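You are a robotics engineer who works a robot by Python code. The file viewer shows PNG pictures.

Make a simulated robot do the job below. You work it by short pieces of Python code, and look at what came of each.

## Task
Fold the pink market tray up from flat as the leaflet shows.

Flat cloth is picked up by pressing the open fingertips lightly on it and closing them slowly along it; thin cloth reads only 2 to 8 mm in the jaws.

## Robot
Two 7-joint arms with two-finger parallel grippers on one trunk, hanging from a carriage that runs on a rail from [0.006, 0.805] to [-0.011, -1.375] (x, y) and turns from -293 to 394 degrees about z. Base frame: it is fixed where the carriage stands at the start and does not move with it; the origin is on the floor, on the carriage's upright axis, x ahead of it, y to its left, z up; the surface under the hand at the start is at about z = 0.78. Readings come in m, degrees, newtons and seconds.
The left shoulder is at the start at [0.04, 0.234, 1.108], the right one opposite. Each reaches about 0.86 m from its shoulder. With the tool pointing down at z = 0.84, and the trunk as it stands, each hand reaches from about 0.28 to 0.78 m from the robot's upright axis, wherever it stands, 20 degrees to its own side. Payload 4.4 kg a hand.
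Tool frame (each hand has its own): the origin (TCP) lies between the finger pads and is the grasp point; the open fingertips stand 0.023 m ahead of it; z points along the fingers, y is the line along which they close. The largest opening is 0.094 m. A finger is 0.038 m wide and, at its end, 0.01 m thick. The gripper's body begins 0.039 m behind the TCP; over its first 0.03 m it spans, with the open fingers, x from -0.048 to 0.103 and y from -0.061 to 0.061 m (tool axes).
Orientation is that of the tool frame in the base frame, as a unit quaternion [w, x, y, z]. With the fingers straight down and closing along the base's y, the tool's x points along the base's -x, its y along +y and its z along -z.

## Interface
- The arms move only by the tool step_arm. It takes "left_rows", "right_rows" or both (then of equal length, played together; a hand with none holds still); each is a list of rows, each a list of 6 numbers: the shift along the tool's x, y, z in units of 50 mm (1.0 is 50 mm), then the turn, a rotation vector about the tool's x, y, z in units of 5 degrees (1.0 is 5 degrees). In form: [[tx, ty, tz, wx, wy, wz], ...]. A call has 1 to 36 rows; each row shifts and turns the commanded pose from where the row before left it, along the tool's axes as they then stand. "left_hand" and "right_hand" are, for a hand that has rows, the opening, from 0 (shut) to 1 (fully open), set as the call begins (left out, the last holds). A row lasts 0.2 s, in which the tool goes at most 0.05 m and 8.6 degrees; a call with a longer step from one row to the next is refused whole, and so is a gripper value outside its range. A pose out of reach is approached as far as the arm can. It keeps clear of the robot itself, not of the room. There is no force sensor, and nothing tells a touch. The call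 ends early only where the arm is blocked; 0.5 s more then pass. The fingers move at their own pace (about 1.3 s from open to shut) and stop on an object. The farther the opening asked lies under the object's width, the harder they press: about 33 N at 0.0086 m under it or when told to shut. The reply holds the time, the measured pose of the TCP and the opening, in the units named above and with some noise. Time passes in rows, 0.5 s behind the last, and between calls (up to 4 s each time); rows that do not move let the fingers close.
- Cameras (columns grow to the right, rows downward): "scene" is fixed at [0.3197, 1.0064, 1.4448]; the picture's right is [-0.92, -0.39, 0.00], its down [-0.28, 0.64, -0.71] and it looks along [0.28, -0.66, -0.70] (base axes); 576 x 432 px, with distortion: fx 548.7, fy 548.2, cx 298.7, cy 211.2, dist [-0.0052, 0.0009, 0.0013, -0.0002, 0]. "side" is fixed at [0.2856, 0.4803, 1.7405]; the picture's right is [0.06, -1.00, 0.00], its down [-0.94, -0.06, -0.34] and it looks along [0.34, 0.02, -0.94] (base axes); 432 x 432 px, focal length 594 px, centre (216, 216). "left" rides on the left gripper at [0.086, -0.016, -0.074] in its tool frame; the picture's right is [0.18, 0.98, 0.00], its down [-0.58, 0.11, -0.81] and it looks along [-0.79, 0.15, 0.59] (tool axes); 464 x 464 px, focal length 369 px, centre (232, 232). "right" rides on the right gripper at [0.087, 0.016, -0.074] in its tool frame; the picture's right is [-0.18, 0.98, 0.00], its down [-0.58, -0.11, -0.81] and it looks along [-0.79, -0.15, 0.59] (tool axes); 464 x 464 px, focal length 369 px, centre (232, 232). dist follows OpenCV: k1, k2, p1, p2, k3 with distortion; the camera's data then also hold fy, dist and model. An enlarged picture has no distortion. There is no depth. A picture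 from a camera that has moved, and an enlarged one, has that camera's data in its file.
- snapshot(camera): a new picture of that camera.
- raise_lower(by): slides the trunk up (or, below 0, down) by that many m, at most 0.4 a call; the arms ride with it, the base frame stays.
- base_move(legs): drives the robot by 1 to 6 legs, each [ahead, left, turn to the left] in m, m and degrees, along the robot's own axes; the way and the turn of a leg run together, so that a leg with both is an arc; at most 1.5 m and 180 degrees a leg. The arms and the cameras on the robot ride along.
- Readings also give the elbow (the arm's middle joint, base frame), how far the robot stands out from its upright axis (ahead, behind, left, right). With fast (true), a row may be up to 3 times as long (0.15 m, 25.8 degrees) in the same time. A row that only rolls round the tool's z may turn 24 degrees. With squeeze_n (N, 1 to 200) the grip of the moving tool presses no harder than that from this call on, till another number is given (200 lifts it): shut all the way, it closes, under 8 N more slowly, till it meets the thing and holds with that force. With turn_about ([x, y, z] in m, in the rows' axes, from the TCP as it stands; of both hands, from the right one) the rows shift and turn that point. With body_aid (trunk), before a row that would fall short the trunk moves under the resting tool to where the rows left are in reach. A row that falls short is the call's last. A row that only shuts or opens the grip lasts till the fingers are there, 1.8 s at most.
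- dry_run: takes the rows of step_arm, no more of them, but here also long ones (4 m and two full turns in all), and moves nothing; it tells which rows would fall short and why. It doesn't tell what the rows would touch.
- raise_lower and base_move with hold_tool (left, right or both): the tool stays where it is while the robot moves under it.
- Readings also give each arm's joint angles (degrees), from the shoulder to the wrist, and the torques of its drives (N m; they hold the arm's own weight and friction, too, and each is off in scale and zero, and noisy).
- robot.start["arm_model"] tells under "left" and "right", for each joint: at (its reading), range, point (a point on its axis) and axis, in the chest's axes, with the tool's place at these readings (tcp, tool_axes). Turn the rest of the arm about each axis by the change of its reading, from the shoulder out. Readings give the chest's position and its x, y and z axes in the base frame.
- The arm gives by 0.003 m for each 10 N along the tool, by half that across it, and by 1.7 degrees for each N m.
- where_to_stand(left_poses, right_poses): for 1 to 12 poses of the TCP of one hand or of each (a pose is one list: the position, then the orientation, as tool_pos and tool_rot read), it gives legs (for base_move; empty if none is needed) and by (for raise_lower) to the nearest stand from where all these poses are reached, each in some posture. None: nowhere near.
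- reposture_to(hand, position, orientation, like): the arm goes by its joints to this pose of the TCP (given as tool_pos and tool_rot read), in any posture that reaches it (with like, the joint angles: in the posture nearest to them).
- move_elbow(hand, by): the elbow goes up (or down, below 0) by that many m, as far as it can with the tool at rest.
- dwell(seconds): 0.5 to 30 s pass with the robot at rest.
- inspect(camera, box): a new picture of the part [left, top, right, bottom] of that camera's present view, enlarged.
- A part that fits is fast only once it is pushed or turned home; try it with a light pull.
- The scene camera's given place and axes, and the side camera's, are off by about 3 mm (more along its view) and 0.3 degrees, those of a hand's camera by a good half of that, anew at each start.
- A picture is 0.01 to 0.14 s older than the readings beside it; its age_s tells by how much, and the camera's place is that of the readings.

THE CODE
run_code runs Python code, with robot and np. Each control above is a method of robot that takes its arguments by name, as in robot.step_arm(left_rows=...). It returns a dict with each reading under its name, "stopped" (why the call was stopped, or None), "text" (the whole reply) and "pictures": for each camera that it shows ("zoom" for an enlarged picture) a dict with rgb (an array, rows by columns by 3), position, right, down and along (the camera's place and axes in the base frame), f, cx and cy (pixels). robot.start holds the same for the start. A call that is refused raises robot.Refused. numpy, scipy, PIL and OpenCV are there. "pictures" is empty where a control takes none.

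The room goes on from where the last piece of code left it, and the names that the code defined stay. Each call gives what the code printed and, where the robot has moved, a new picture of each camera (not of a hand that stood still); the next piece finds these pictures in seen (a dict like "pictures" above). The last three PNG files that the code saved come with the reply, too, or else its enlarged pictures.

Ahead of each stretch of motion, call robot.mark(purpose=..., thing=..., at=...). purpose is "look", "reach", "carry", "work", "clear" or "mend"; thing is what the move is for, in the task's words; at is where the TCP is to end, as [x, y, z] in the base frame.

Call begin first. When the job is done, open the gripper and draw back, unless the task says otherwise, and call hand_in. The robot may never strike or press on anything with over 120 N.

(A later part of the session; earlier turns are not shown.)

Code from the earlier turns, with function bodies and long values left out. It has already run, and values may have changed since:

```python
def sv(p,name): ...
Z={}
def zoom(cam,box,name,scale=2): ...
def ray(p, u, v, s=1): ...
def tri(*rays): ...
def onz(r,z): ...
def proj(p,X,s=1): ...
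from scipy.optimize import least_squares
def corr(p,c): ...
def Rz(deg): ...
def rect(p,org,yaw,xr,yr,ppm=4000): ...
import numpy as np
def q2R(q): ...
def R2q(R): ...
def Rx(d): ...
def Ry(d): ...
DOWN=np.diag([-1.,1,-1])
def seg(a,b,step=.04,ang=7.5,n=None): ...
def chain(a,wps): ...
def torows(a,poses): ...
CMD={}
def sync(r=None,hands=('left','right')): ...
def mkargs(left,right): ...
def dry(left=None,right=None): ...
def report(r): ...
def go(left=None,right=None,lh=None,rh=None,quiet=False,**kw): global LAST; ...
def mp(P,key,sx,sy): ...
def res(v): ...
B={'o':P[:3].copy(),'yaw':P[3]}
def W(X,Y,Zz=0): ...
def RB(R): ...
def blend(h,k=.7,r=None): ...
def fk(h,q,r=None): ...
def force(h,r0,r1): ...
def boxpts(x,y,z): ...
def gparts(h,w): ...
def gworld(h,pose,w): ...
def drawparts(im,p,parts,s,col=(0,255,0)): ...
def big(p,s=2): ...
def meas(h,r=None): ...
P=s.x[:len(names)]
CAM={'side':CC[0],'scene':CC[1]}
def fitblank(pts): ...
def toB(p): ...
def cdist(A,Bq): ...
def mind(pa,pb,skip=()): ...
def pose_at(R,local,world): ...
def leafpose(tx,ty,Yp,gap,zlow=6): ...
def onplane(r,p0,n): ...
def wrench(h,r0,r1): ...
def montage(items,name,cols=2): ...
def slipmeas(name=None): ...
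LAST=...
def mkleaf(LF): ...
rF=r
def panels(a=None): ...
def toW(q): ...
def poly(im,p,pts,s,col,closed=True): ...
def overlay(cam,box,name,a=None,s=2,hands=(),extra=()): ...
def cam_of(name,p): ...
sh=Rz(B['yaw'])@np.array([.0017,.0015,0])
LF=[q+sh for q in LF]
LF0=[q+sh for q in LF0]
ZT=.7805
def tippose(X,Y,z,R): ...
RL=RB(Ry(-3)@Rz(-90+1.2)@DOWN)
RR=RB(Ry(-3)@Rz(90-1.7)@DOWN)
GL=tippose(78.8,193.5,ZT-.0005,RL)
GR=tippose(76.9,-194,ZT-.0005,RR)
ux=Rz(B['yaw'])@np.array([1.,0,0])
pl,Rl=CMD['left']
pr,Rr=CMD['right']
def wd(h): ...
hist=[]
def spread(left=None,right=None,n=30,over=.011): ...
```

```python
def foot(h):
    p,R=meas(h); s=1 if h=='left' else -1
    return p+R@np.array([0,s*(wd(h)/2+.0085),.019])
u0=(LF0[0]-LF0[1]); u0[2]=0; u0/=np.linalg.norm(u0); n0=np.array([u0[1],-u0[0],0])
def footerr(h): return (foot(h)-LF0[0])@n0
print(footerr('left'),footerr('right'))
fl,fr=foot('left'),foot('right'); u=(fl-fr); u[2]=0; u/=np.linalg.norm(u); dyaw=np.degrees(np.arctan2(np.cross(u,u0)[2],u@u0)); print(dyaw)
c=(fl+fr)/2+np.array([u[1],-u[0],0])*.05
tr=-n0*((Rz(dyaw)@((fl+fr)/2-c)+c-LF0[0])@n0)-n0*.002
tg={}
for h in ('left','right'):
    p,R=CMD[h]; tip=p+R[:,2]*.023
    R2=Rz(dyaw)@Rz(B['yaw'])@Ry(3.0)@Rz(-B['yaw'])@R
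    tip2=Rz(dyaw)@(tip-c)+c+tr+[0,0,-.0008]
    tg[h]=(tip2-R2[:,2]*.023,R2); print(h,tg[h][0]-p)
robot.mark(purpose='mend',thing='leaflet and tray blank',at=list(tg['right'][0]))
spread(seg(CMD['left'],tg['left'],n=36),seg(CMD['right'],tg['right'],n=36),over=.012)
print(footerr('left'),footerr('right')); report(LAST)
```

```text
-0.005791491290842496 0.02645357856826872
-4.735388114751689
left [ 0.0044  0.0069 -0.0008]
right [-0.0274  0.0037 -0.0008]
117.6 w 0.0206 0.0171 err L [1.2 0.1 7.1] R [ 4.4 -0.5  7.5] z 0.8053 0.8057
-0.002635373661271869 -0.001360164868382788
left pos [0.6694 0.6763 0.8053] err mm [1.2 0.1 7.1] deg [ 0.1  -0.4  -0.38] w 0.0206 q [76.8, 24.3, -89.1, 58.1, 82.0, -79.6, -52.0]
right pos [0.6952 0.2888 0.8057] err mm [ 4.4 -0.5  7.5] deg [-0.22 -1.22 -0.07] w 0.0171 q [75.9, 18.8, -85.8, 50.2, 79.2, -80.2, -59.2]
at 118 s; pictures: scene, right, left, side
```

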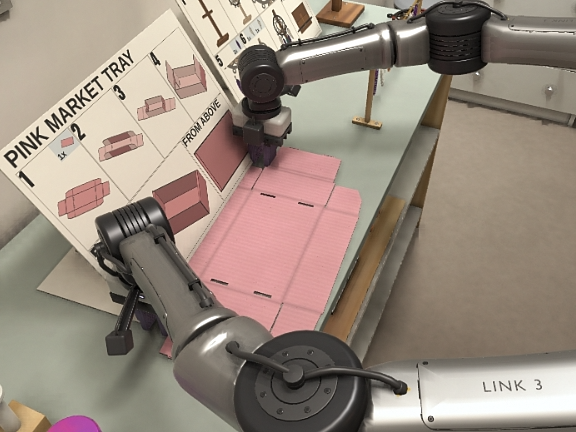

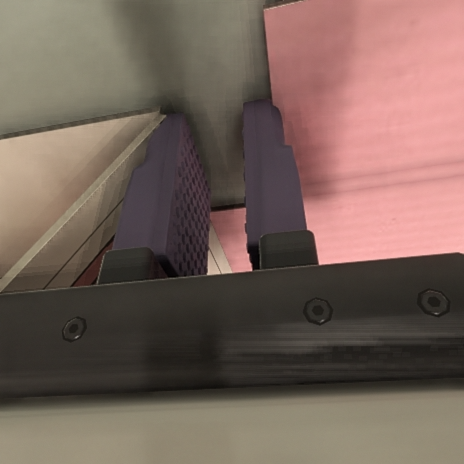

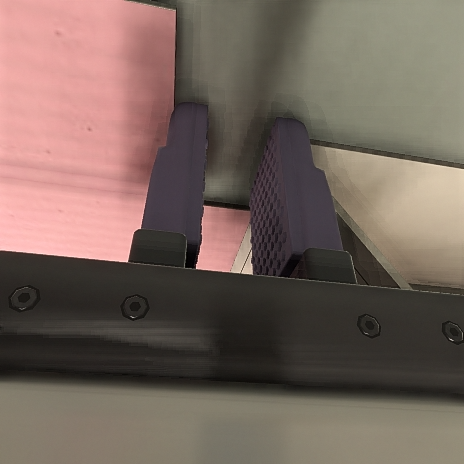

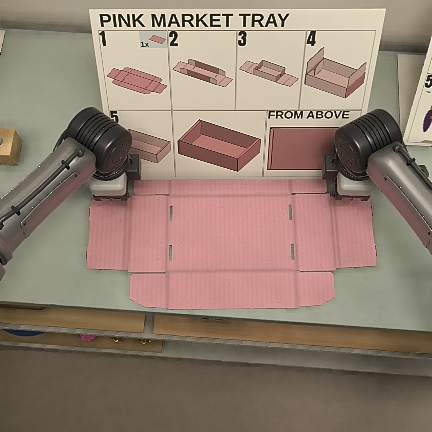

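```python
dy=[-.003,-.003,-.003,-.002]+[0]*20
robot.mark(purpose='mend',thing='leaflet and tray blank',at=list(CMD['right'][0]-n0*.015-u0*.011))
for i in range(8):
    tg={}
    for h in ('left','right'):
        p,R=CMD[h]; e=footerr(h); dz=-.001 if (LAST[h+'_tool_pos'][2]>.8052 and LAST[h+'_tool_pos'][2]-p[2]<.011) else 0
        tg[h]=seg((p,R),(p-n0*np.clip(.0010+.4*e,0,.002)+u0*dy[i]+[0,0,dz],R),n=36)
    r=spread(tg['left'],tg['right'],over=.012)
    if r['stopped'] or max(r['left_tool_pos'][2],r['right_tool_pos'][2])>.807 or hist[-1][1]-hist[-2][1]>.005 or hist[-1][2]-hist[-2][2]>.005: break
print(footerr('left'),footerr('right')); report(LAST)
```

```text
129.8 w 0.0216 0.0182 err L [1.  3.3 8. ] R [4.3 2.7 8.3] z 0.8052 0.8055
142.0 w 0.0226 0.0195 err L [1.5 4.5 8. ] R [4.6 3.8 8.2] z 0.8052 0.8044
154.2 w 0.0243 0.0203 err L [3.2 4.3 7.7] R [6.9 2.3 8.9] z 0.8049 0.8051
166.6 w 0.025 0.0212 err L [3.7 2.7 7.9] R [7.5 0.9 8.5] z 0.8051 0.8047
178.7 w 0.0263 0.0223 err L [5.6 0.8 8.3] R [ 9.7 -0.9  9.4] z 0.8055 0.8056
190.9 w 0.0277 0.0237 err L [ 6.8 -0.7  8.7] R [11.6 -0.9  9. ] z 0.8049 0.8042
203.2 w 0.0288 0.0248 err L [ 8.6 -0.8  8.7] R [ 9.9 -1.5 10.5] z 0.8049 0.8057
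215.3 w 0.0299 0.026 err L [ 9.5 -0.5  9.3] R [ 9.7 -2.6 10.2] z 0.8055 0.8044
0.0020065522676925135 -0.0008588019864162752
left pos [0.6699 0.6642 0.8055] err mm [ 9.5 -0.5  9.3] deg [ 0.13 -1.05 -0.38] w 0.0299 q [76.3, 23.5, -88.1, 58.8, 80.5, -79.8, -50.4]
right pos [0.692  0.2752 0.8044] err mm [ 9.7 -2.6 10.2] deg [-0.06 -1.38  0.01] w 0.026 q [76.1, 20.9, -86.6, 52.3, 79.9, -79.8, -59.3]
at 215 s; pictures: scene, right, left, side
```

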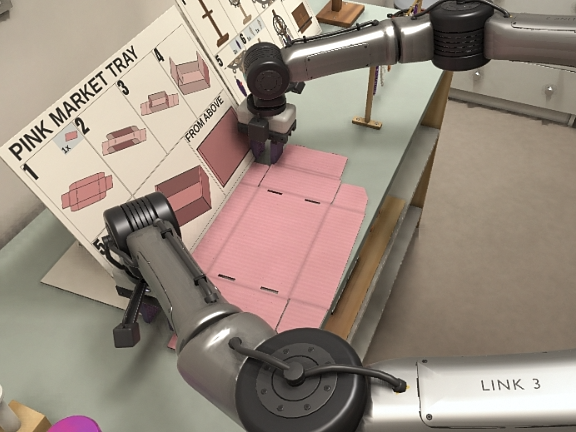

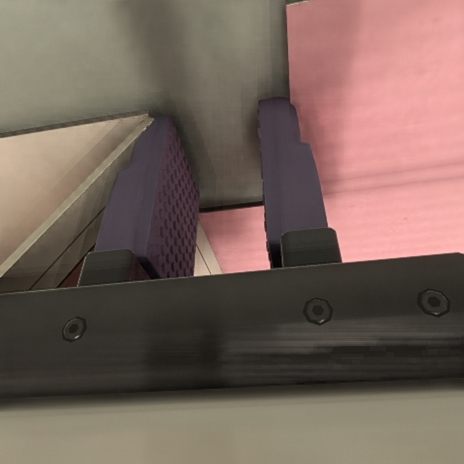

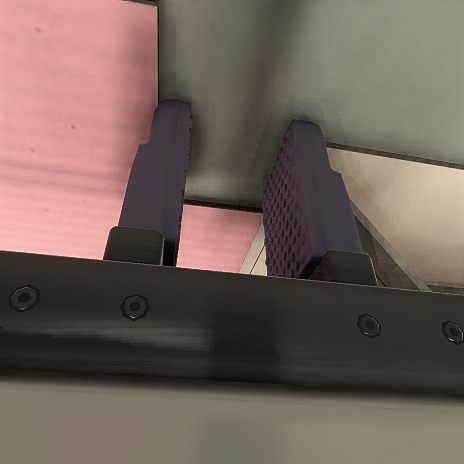

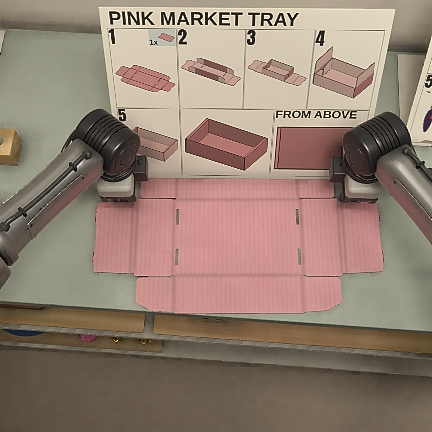

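```python
print(wrench('left',rF,LAST)[0],wrench('right',rF,LAST)[0]); print(LAST['left_joint torques'],rF['left_joint torques']); print(LAST['right_joint torques'],rF['right_joint torques'])
zoom('left',[130,80,350,300],'a'); zoom('right',[110,70,330,290],'b');
```

```text
[ 3.42  1.99  6.34 -0.   -0.28 -0.06] [-4.58 -1.26 11.7  -0.   -1.34  0.09]
[17.54, 0.34, 4.72, 1.53, 0.65, -0.5, 0.15] [22.35, 1.73, 7.37, 0.78, -0.21, 0.04, 0.09]
[19.96, -0.39, 6.92, -0.89, 0.43, -0.15, 0.21] [27.71, 0.42, 9.24, 0.3, -0.06, 0.2, 0.13]
at 218 s; pictures: a.png, b.png
```

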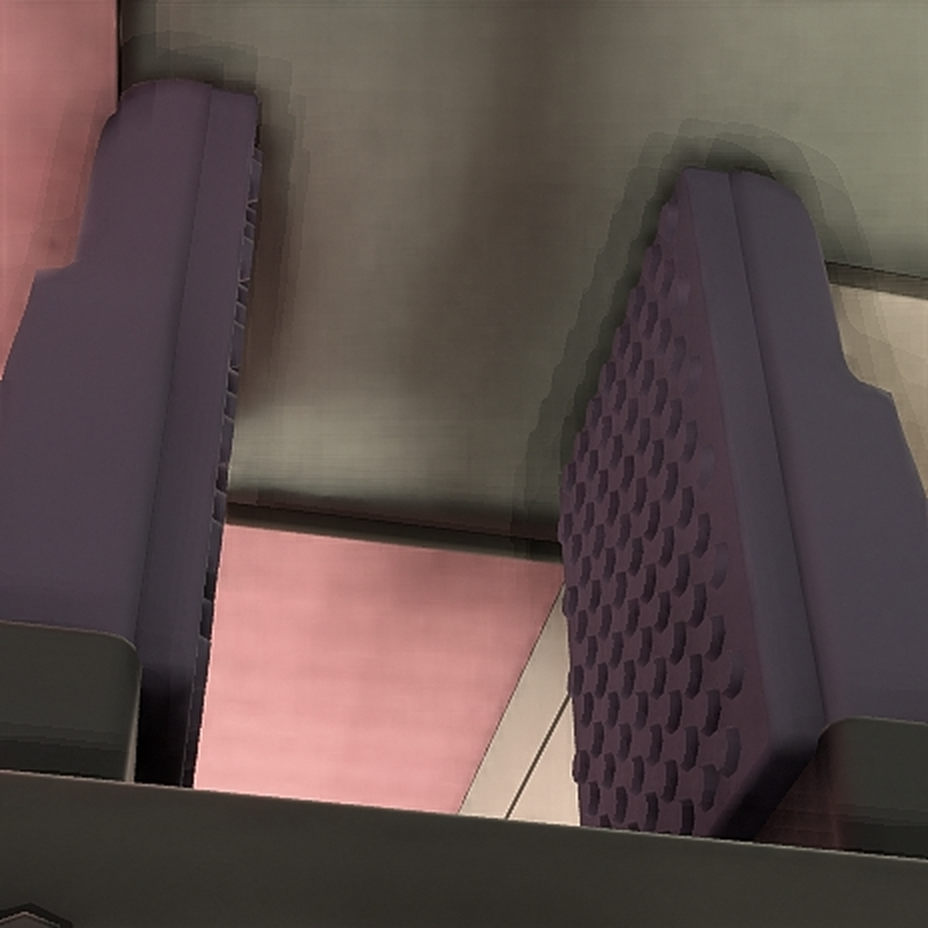

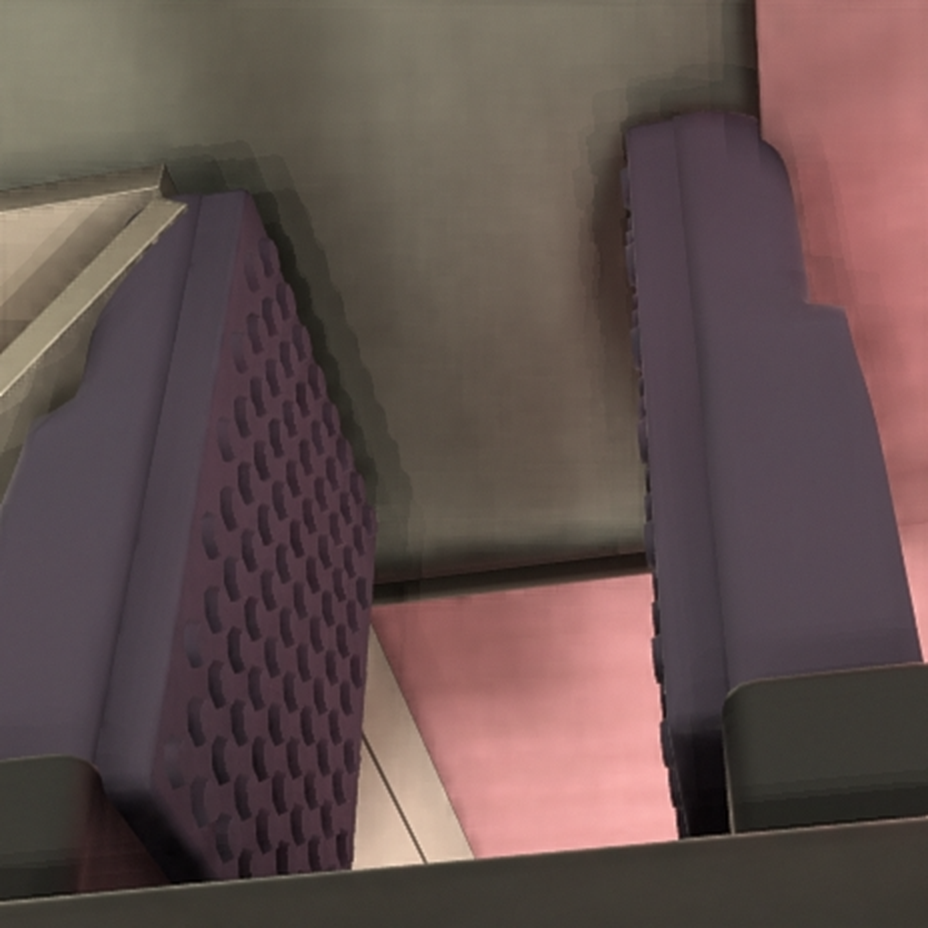

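```python
for h in ('left','right'):
    p,R=meas(h); CMD[h]=(p-n0*.002+[0,0,-.0035],CMD[h][1])
robot.mark(purpose='mend',thing='leaflet and tray blank',at=list(CMD['right'][0]-n0*.008))
for i in range(11):
    tg={}
    for h in ('left','right'):
        p,R=CMD[h]; q=seg((p,R),(p-n0*.0007,R),n=1); tg[h]=q+[q[-1]]*35
    r=spread(tg['left'],tg['right'],over=.0105)
    if r['stopped'] or max(r['left_tool_pos'][2],r['right_tool_pos'][2])>.807 or hist[-1][1]-hist[-2][1]>.004 or hist[-1][2]-hist[-2][2]>.004: break
print(footerr('left'),footerr('right')); report(LAST)
print(wrench('left',rF,LAST)[0],wrench('right',rF,LAST)[0])
```

```text
225.0 w 0.0312 0.0267 err L [-0.5  0.3  3.9] R [1.3 0.6 3.3] z 0.8059 0.8042
237.2 w 0.0327 0.0278 err L [-0.5 -0.5  3.9] R [1.9 0.9 2.7] z 0.8059 0.8036
249.4 w 0.034 0.0287 err L [1.3 0.1 2.7] R [1.3 0.9 4.6] z 0.8047 0.8055
261.6 w 0.0352 0.03 err L [ 0.8 -0.2  2.7] R [2.1 0.3 4.5] z 0.8047 0.8054
273.8 w 0.0366 0.0315 err L [ 1.  -0.3  2.8] R [2.7 0.  4.5] z 0.8048 0.8054
286.0 w 0.0376 0.0324 err L [0.7 0.2 3.9] R [ 3.  -0.   4.6] z 0.8059 0.8055
298.2 w 0.0391 0.0335 err L [-0.8 -0.3  2.7] R [ 3.2 -0.9  3.4] z 0.8047 0.8043
310.4 w 0.0405 0.0351 err L [-0.2 -0.2  2.9] R [ 3.9 -1.3  3.6] z 0.8049 0.8045
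322.6 w 0.0436 0.0363 err L [-0.4 -1.2  3.3] R [ 1.2 -0.4  4. ] z 0.8053 0.8049
334.8 w 0.0485 0.037 err L [-1.1 -0.1  3.8] R [ 2.  -0.2  2.8] z 0.8058 0.8037
0.0011108493899833838 -0.0024407555175994973
left pos [0.6598 0.6636 0.8058] err mm [-1.1 -0.1  3.8] deg [ 0.2 -0.8 -0.7] w 0.0485 q [76.2, 24.7, -88.1, 62.0, 80.0, -80.3, -48.7]
right pos [0.685  0.2745 0.8037] err mm [ 2.  -0.2  2.8] deg [-0.22 -1.22  0.41] w 0.037 q [75.9, 22.1, -86.5, 54.9, 79.5, -80.1, -58.2]
[-6.73  3.27 10.06 -0.09 -0.77 -0.04] [-4.76 -3.27 13.79  0.06 -1.82  0.32]
at 335 s; pictures: scene, right, left, side
```

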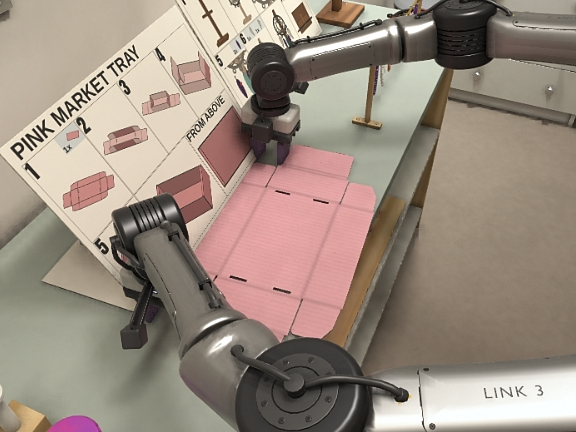

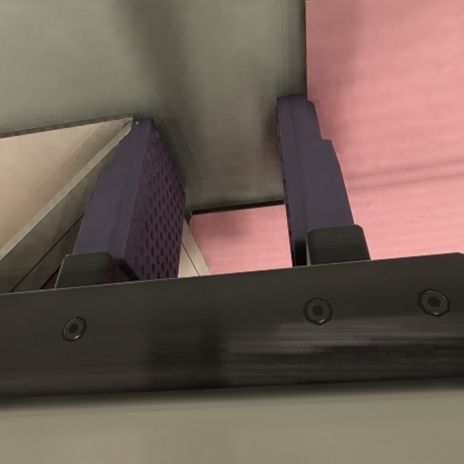

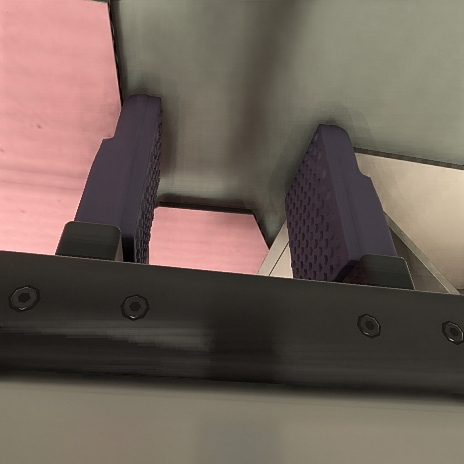

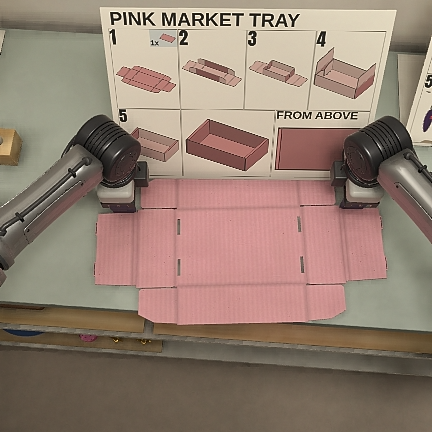

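```python
robot.mark(purpose='mend',thing='leaflet and tray blank',at=list(CMD['right'][0]-n0*.006))
for i in range(12):
    p,R=CMD['right']; dw=max(.0005,min(.002,(hist[-1][2]-hist[-2][2])/2)); q=seg((p,R),(p-n0*dw,R),n=1)
    r=go([CMD['left']]*36,q+[q[-1]]*35,lh=.054/.094,rh=min(wd('right')+.0105,.055)/.094,quiet=True)
    hist.append((r['time'],wd('left'),wd('right'))); print(hist[-1],r['left_tool_pos'][2],r['right_tool_pos'][2])
    if r['stopped'] or max(r['left_tool_pos'][2],r['right_tool_pos'][2])>.807 or (wd('right')>.0543 and wd('left')>.0533): break
print(footerr('left'),footerr('right')); report(LAST)
print(wrench('left',rF,LAST)[0],wrench('right',rF,LAST)[0])
zoom('side',[110,130,370,260],'a',3);
```

```text
STOPPED stopped in row 3 (right hand): the arm was blocked; the commanded pose is now the measured one
time: 340.6
left_tool_pos: [0.6576, 0.6637, 0.8025]
left_tool_rot: [0.001, 0.678, 0.735, 0.0]
left_gripper_width: 0.0547
left_joint angles: [76.3, 24.3, -89.1, 60.9, 81.3, -79.8, -49.0]
left_joint torques: [21.2, 1.41, 5.93, 1.05, -0.14, 0.02, 0.12]
left_elbow: [0.3829, 0.8254, 1.0265]
right_tool_pos: [0.6828, 0.2754, 0.8056]
right_tool_rot: [0.001, 0.721, -0.693, -0.004]
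right_gripper_width: 0.0476
right_joint angles: [75.8, 21.4, -86.1, 53.2, 80.6, -81.3, -59.1]
right_joint torques: [25.91, 1.16, 8.59, 0.22, 0.02, 0.29, 0.22]
right_elbow: [0.3999, 0.1267, 1.0209]
left joints allow a turn about the tool's z of: [120.0, -220.0]
right joints allow a turn about the tool's z of: [230.0, -110.0]
trunk travel left (down, up): [-0.327, 0.443]
robot x, y, heading: [0.0006, 0.4637, 1.1]
stands out: [0.731, 0.094, 0.43, 0.414]
chest position: [0.0026, 0.4618, 1.1098]
chest axes: [[0.9999, 0.0151, 0.0002], [-0.0151, 0.9999, 0.0], [-0.0002, 0.0, 1.0]]
stopped in row 3 (right hand): the arm was blocked; the commanded pose is now the measured one
(340.6, 0.0547, 0.0476) 0.8025 0.8056
0.0017749354660941484 0.00018908149022446444
left pos [0.6576 0.6637 0.8025] err mm [-3.3  0.   0.5] deg [-0.08 -0.08 -0.22] w 0.0547 q [76.3, 24.3, -89.1, 60.9, 81.3, -79.8, -49.0]
right pos [0.6828 0.2754 0.8056] err mm [0.3 0.8 4.7] deg [0.24 0.41 0.33] w 0.0476 q [75.8, 21.4, -86.1, 53.2, 80.6, -81.3, -59.1]
[ 1.3   0.57  2.5  -0.1   0.18 -0.03] [ 2.01  0.96  2.44 -0.28  0.4   0.09]
at 341 s; pictures: scene, right, left, side, a.png
```

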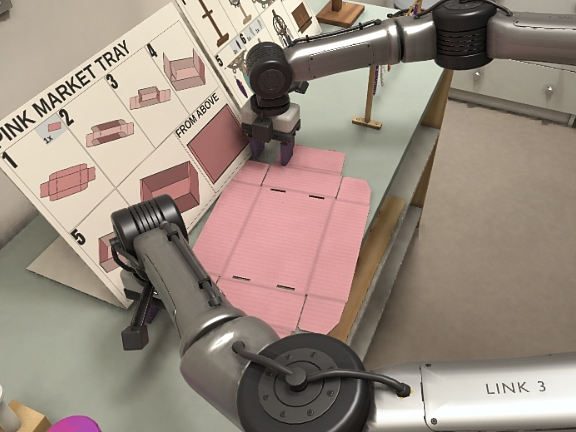

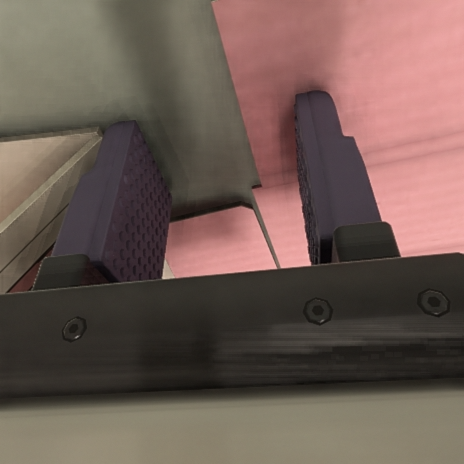

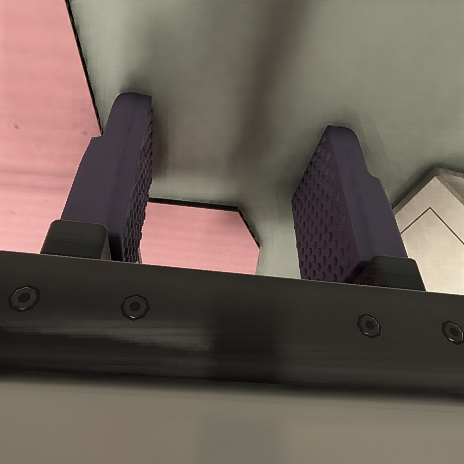

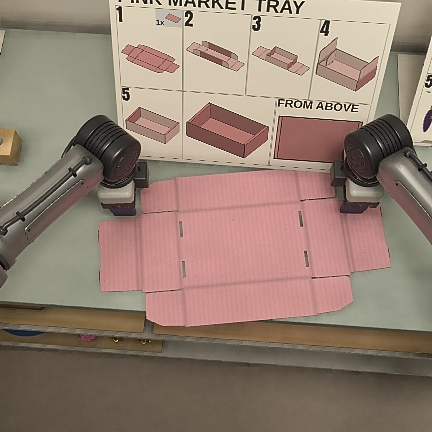

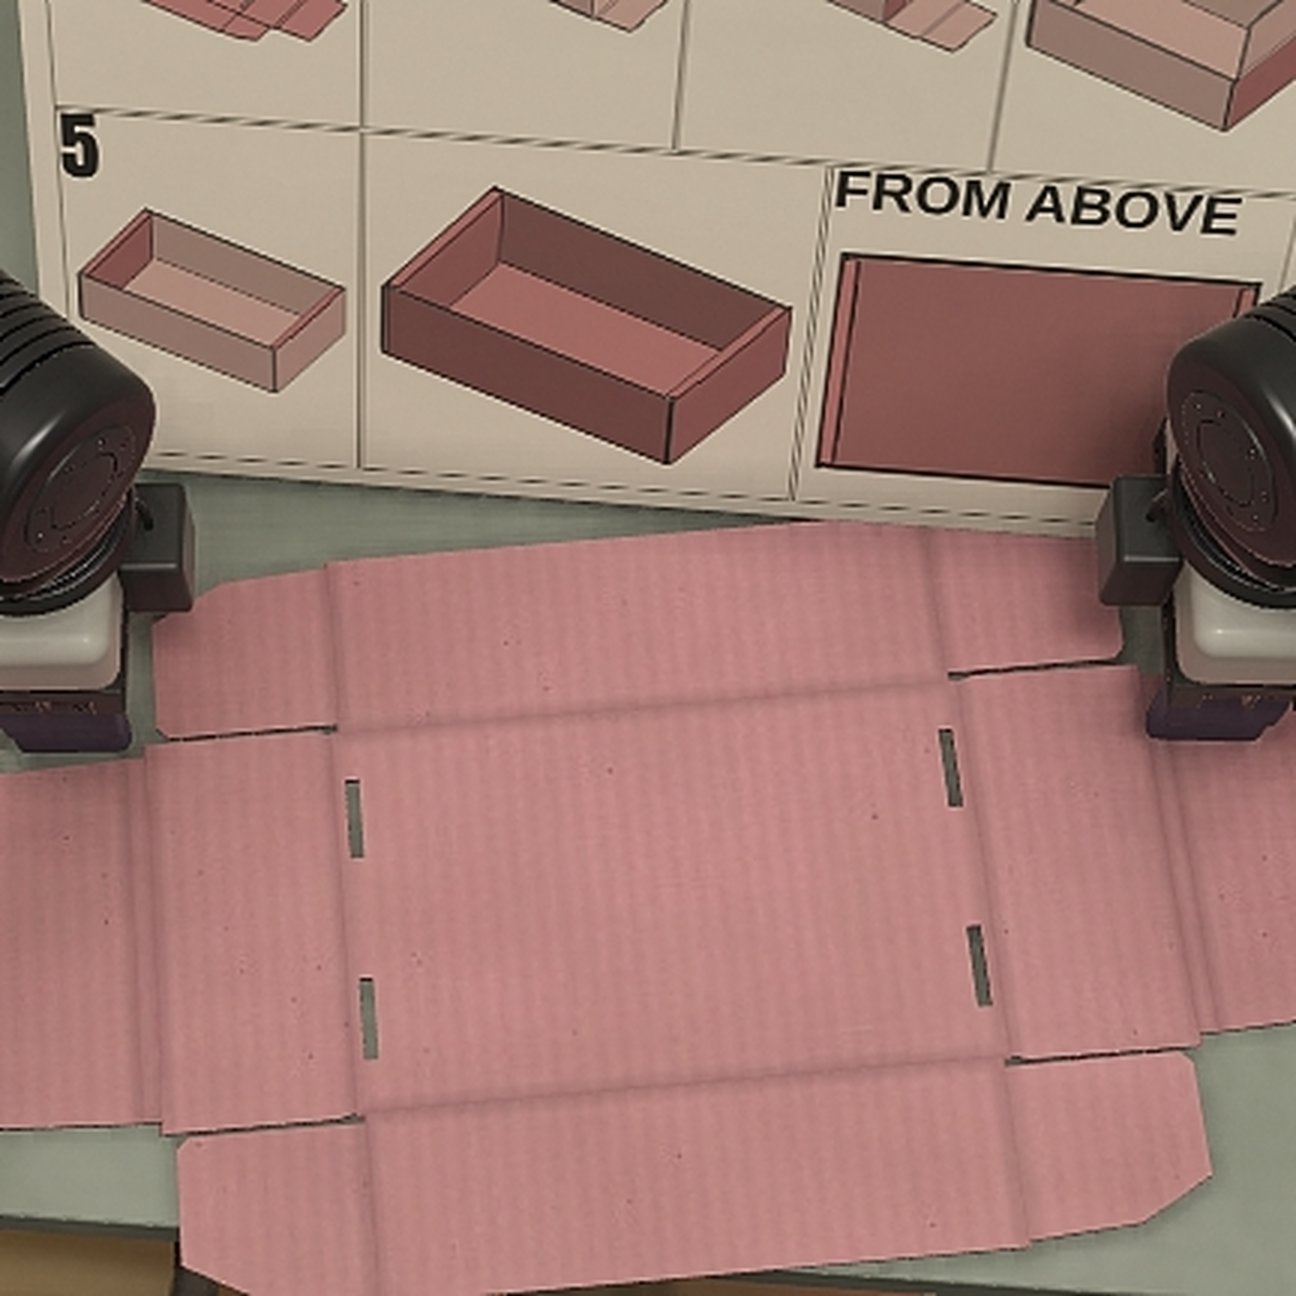

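```python
zoom('side',[255,145,355,245],'d6'); zoom('scene',[205,140,285,200],'f6'); zoom('right',[60,90,300,330],'b6'); print(np.array(hist)[-6:])
```

```text
[[286.       0.0376   0.0324]
 [298.2      0.0391   0.0335]
 [310.4      0.0405   0.0351]
 [322.6      0.0436   0.0363]
 [334.8      0.0485   0.037 ]
 [340.6      0.0547   0.0476]]
at 346 s; pictures: d6.png, f6.png, b6.png
```

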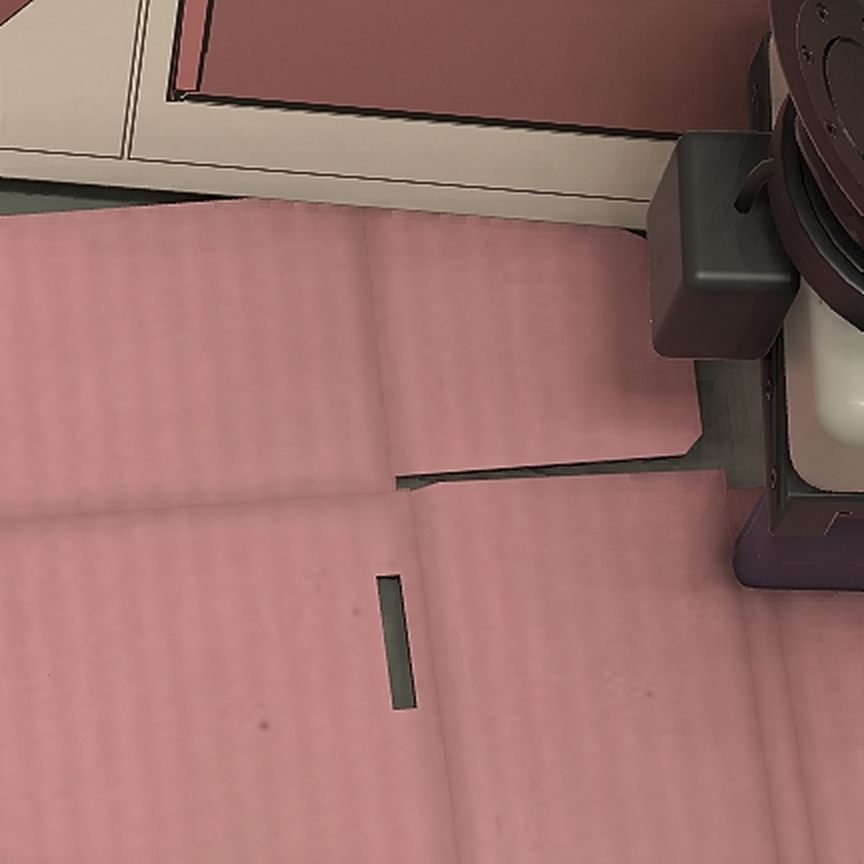

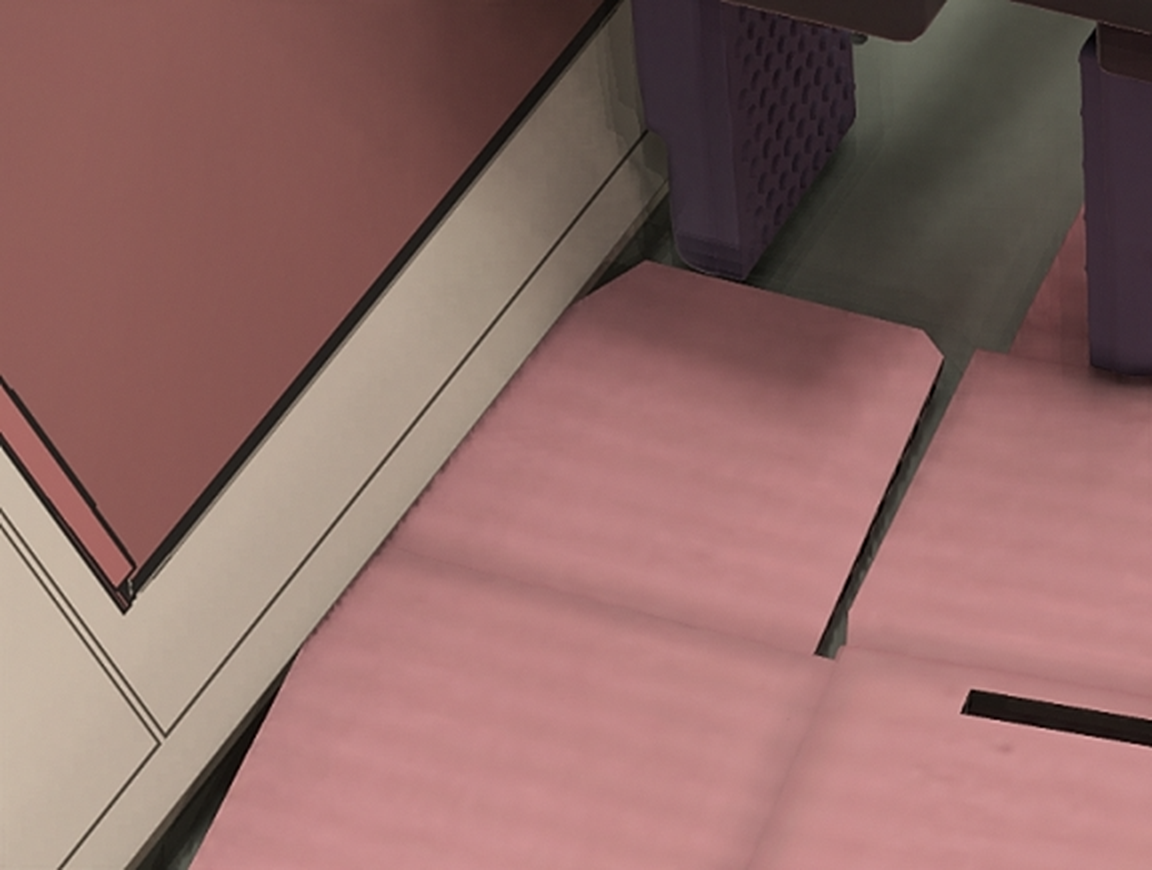

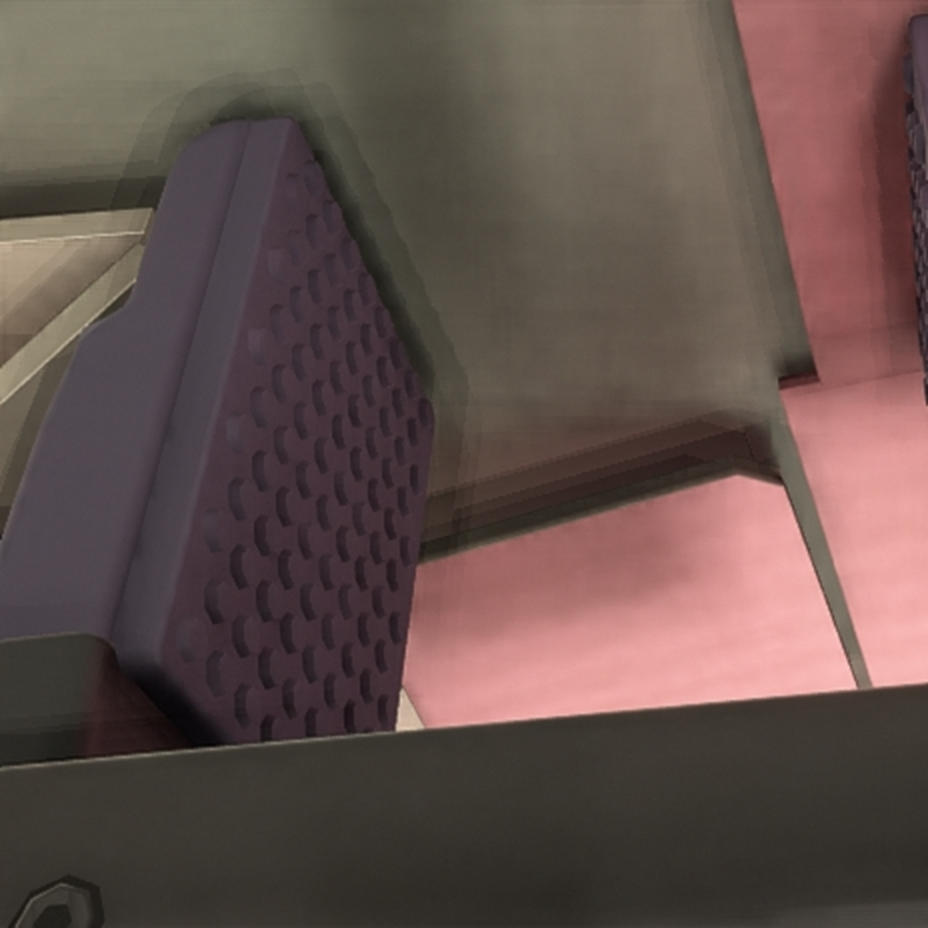

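```python
ps,pc,ph=cam_of('side',Z['d6']),cam_of('scene',Z['f6']),cam_of('right',Z['b6'])
pa=cam_of('side',Z['a'])
def fitblank(pts,z=None):
    def f(v):
        Q=P.copy();Q[0],Q[1],Q[3]=v; Q[2]=z or B['o'][2]
        return np.concatenate([(proj(cam_of(cam,Z[pic]),mp(Q,key,sx,sy),s)-[u,vv]) for pic,cam,s,u,vv,key,sx,sy in pts])
    s=least_squares(f,[B['o'][0],B['o'][1],B['yaw']],x_scale=[.001,.001,.2]); print('blank',s.x,np.abs(s.fun).max())
    B['o']=np.array([s.x[0],s.x[1],z or B['o'][2]]);B['yaw']=s.x[2]
fitblank([('a','side',3,145,745,'ow',1,1),('a','side',3,162,1135,'ow',-1,1),('a','side',3,1137,665,'ow',1,-1),('a','side',3,1199,1045,'ow',-1,-1),('a','side',3,1211,1175,'c1',-1,-1),('a','side',3,1029,1245,'lw',-1,-1),('f6','scene',2,975,350,'ow',1,-1)],z=.7832)
for nm,rs in {'ear corner':[(ps,702,434),(pc,923,329),(ph,736,474)],'ear cham':[(ps,686,454),(pc,944,358),(ph,781,486)],'outer corner':[(ps,724,469),(pc,975,350),(ph,779,390)],
  'ear root':[(ps,396,477),(pc,815,654)],'crease junc':[(ps,364,207),(pc,385,545)],'wall cross':[(ps,248,198),(pc,300,650)],'ear cross':[(ps,622,229),(pc,578,301)],
  'print':[(ps,126,158),(pc,162,740)],'print2':[(ps,172,98),(pc,124,611)]}.items():
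    x,e=tri(*[ray(p,u,v,2) for p,u,v in rs]); print(nm,toB(x),np.round(np.array(e)*1000,1))
print('right tcp',toB(meas('right')[0]),'left',toB(meas('left')[0]))
zoom('left',[300,100,464,264],'a'); zoom('scene',[15,235,175,355],'g6');zoom('right',[0,90,130,220],'b');
```

```text
blank [0.5809 0.4561 8.3078] 8.271922066817297
ear corner [  72.3793 -166.0176    7.8548] [1.2 1.2 1.6]
ear cham [  68.5223 -162.1578    7.2295] [1.4 1.5 1.7]
outer corner [  66.7377 -170.5765    1.8839] [1.3 1.2 1.4]
ear root [  68.7359 -106.3302    2.9934] [0.7 0.7]
crease junc [ 125.1362 -106.655     7.8914] [0.8 0.8]
wall cross [127.9    -83.2955   9.9837] [1. 1.]
ear cross [ 116.3288 -157.5657    8.4723] [0.3 0.3]
print [136.5725 -59.2882  14.2935] [1.2 1.2]
print2 [143.6687 -68.3261  25.7331] [1.2 1.2]
right tcp [  74.7447 -193.5166   22.4   ] left [105.915  194.3498  19.3   ]
at 351 s; pictures: a.png, g6.png, b.png
```

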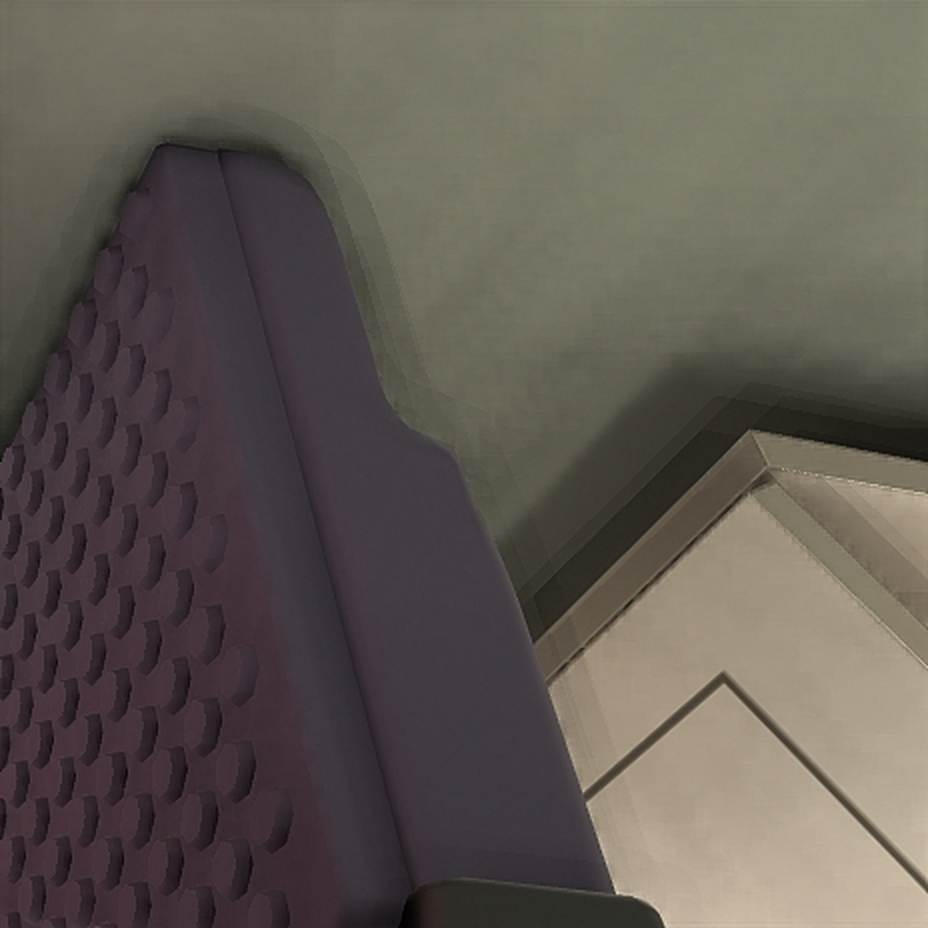

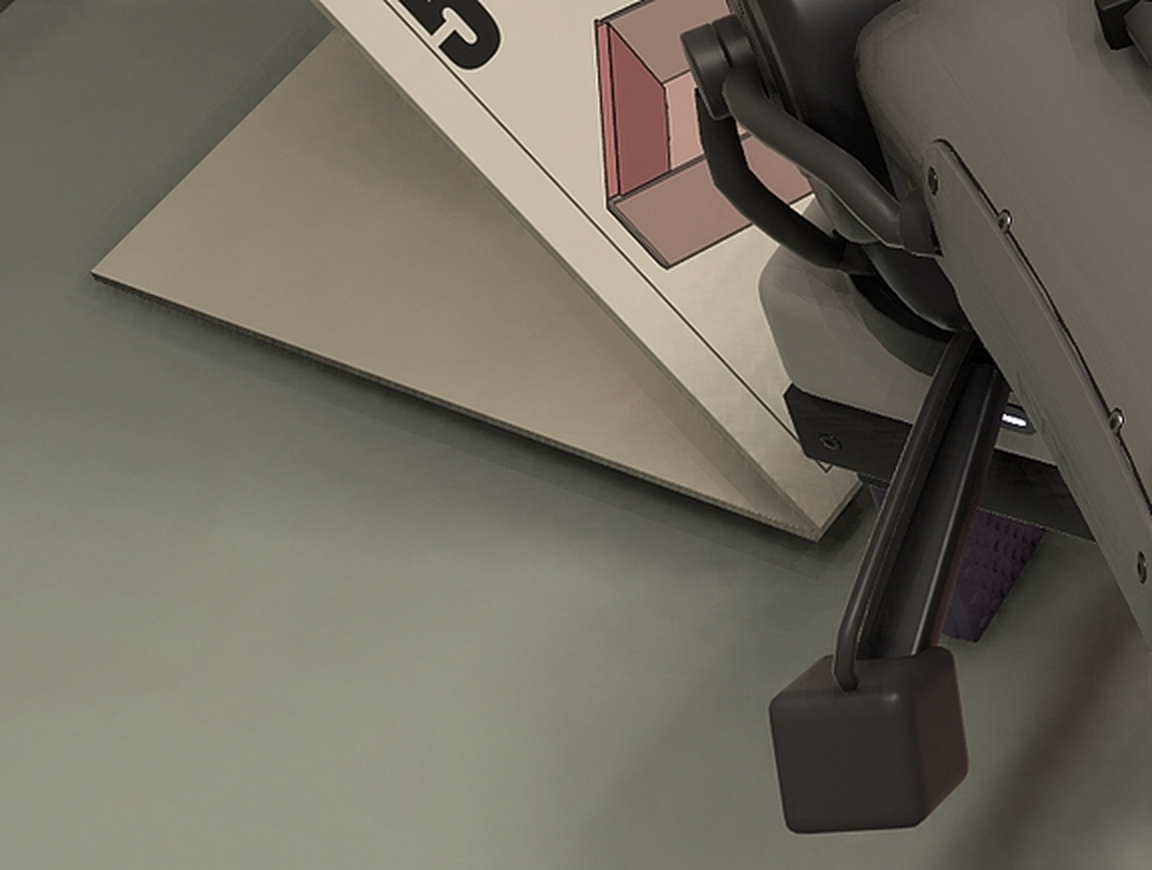

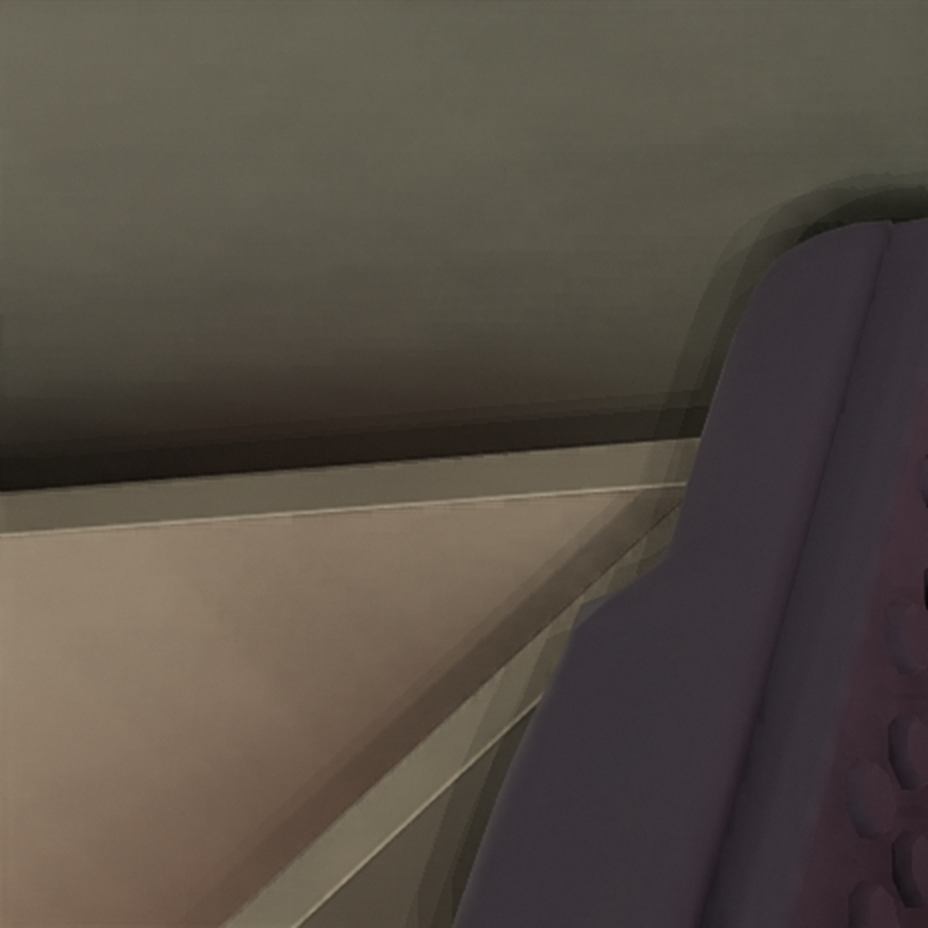

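```python
sync()
ml=meas('left')
HL=(W(2,40,23+14),RB(DOWN))
Lp=chain(CMD['left'],[(ml[0]+[-.001,0,.018],ml[1],dict(n=2)),(ml[0]+[-.03,-.03,.04],Rz(16)@ml[1],dict(n=2)),(HL[0]+[0,.01,.012],Rz(-8)@HL[1],dict(n=9)),(HL[0],HL[1],dict(n=1))])
robot.mark(purpose='reach',thing='pink market tray',at=list(W(2,40,23)))
r=go(Lp,None,lh=1); rLf=r; blend('left',.7)
Lp=chain(CMD['left'],[(W(2,40,23+4),HL[1],dict(n=1)),(W(0,40,23-6),HL[1],dict(n=3))])
r=go(Lp); print(wrench('left',rLf,r)[0])
zoom('side',[90,140,400,330],'a',3);
```

```text
left pos [0.5753 0.4957 0.8204] err mm [-1.8 -0.3  0.2] deg [ 0.12 -0.11 -0.05] w 0.0933 q [73.3, 14.5, -84.8, 77.3, 73.8, -87.4, 69.8]
right pos [0.6817 0.2752 0.8059] err mm [-1.1 -0.2  0.3] deg [ 0.08  0.08 -0.16] w 0.0476 q [75.8, 21.5, -86.0, 53.4, 80.6, -81.3, -59.0]
left pos [0.5779 0.4944 0.8062] err mm [ 2.8 -1.3  6. ] deg [-0.01  0.11 -0.05] w 0.0932 q [72.8, 14.0, -86.4, 75.6, 74.1, -85.4, 69.1]
right pos [0.6823 0.2767 0.8069] err mm [-0.5  1.3  1.3] deg [ 0.08  0.08 -0.16] w 0.0476 q [75.8, 21.5, -86.0, 53.5, 80.6, -81.4, -59.0]
[-2.15  2.07 10.37 -0.14  0.07 -0.07]
at 356 s; pictures: scene, left, side, a.png
```

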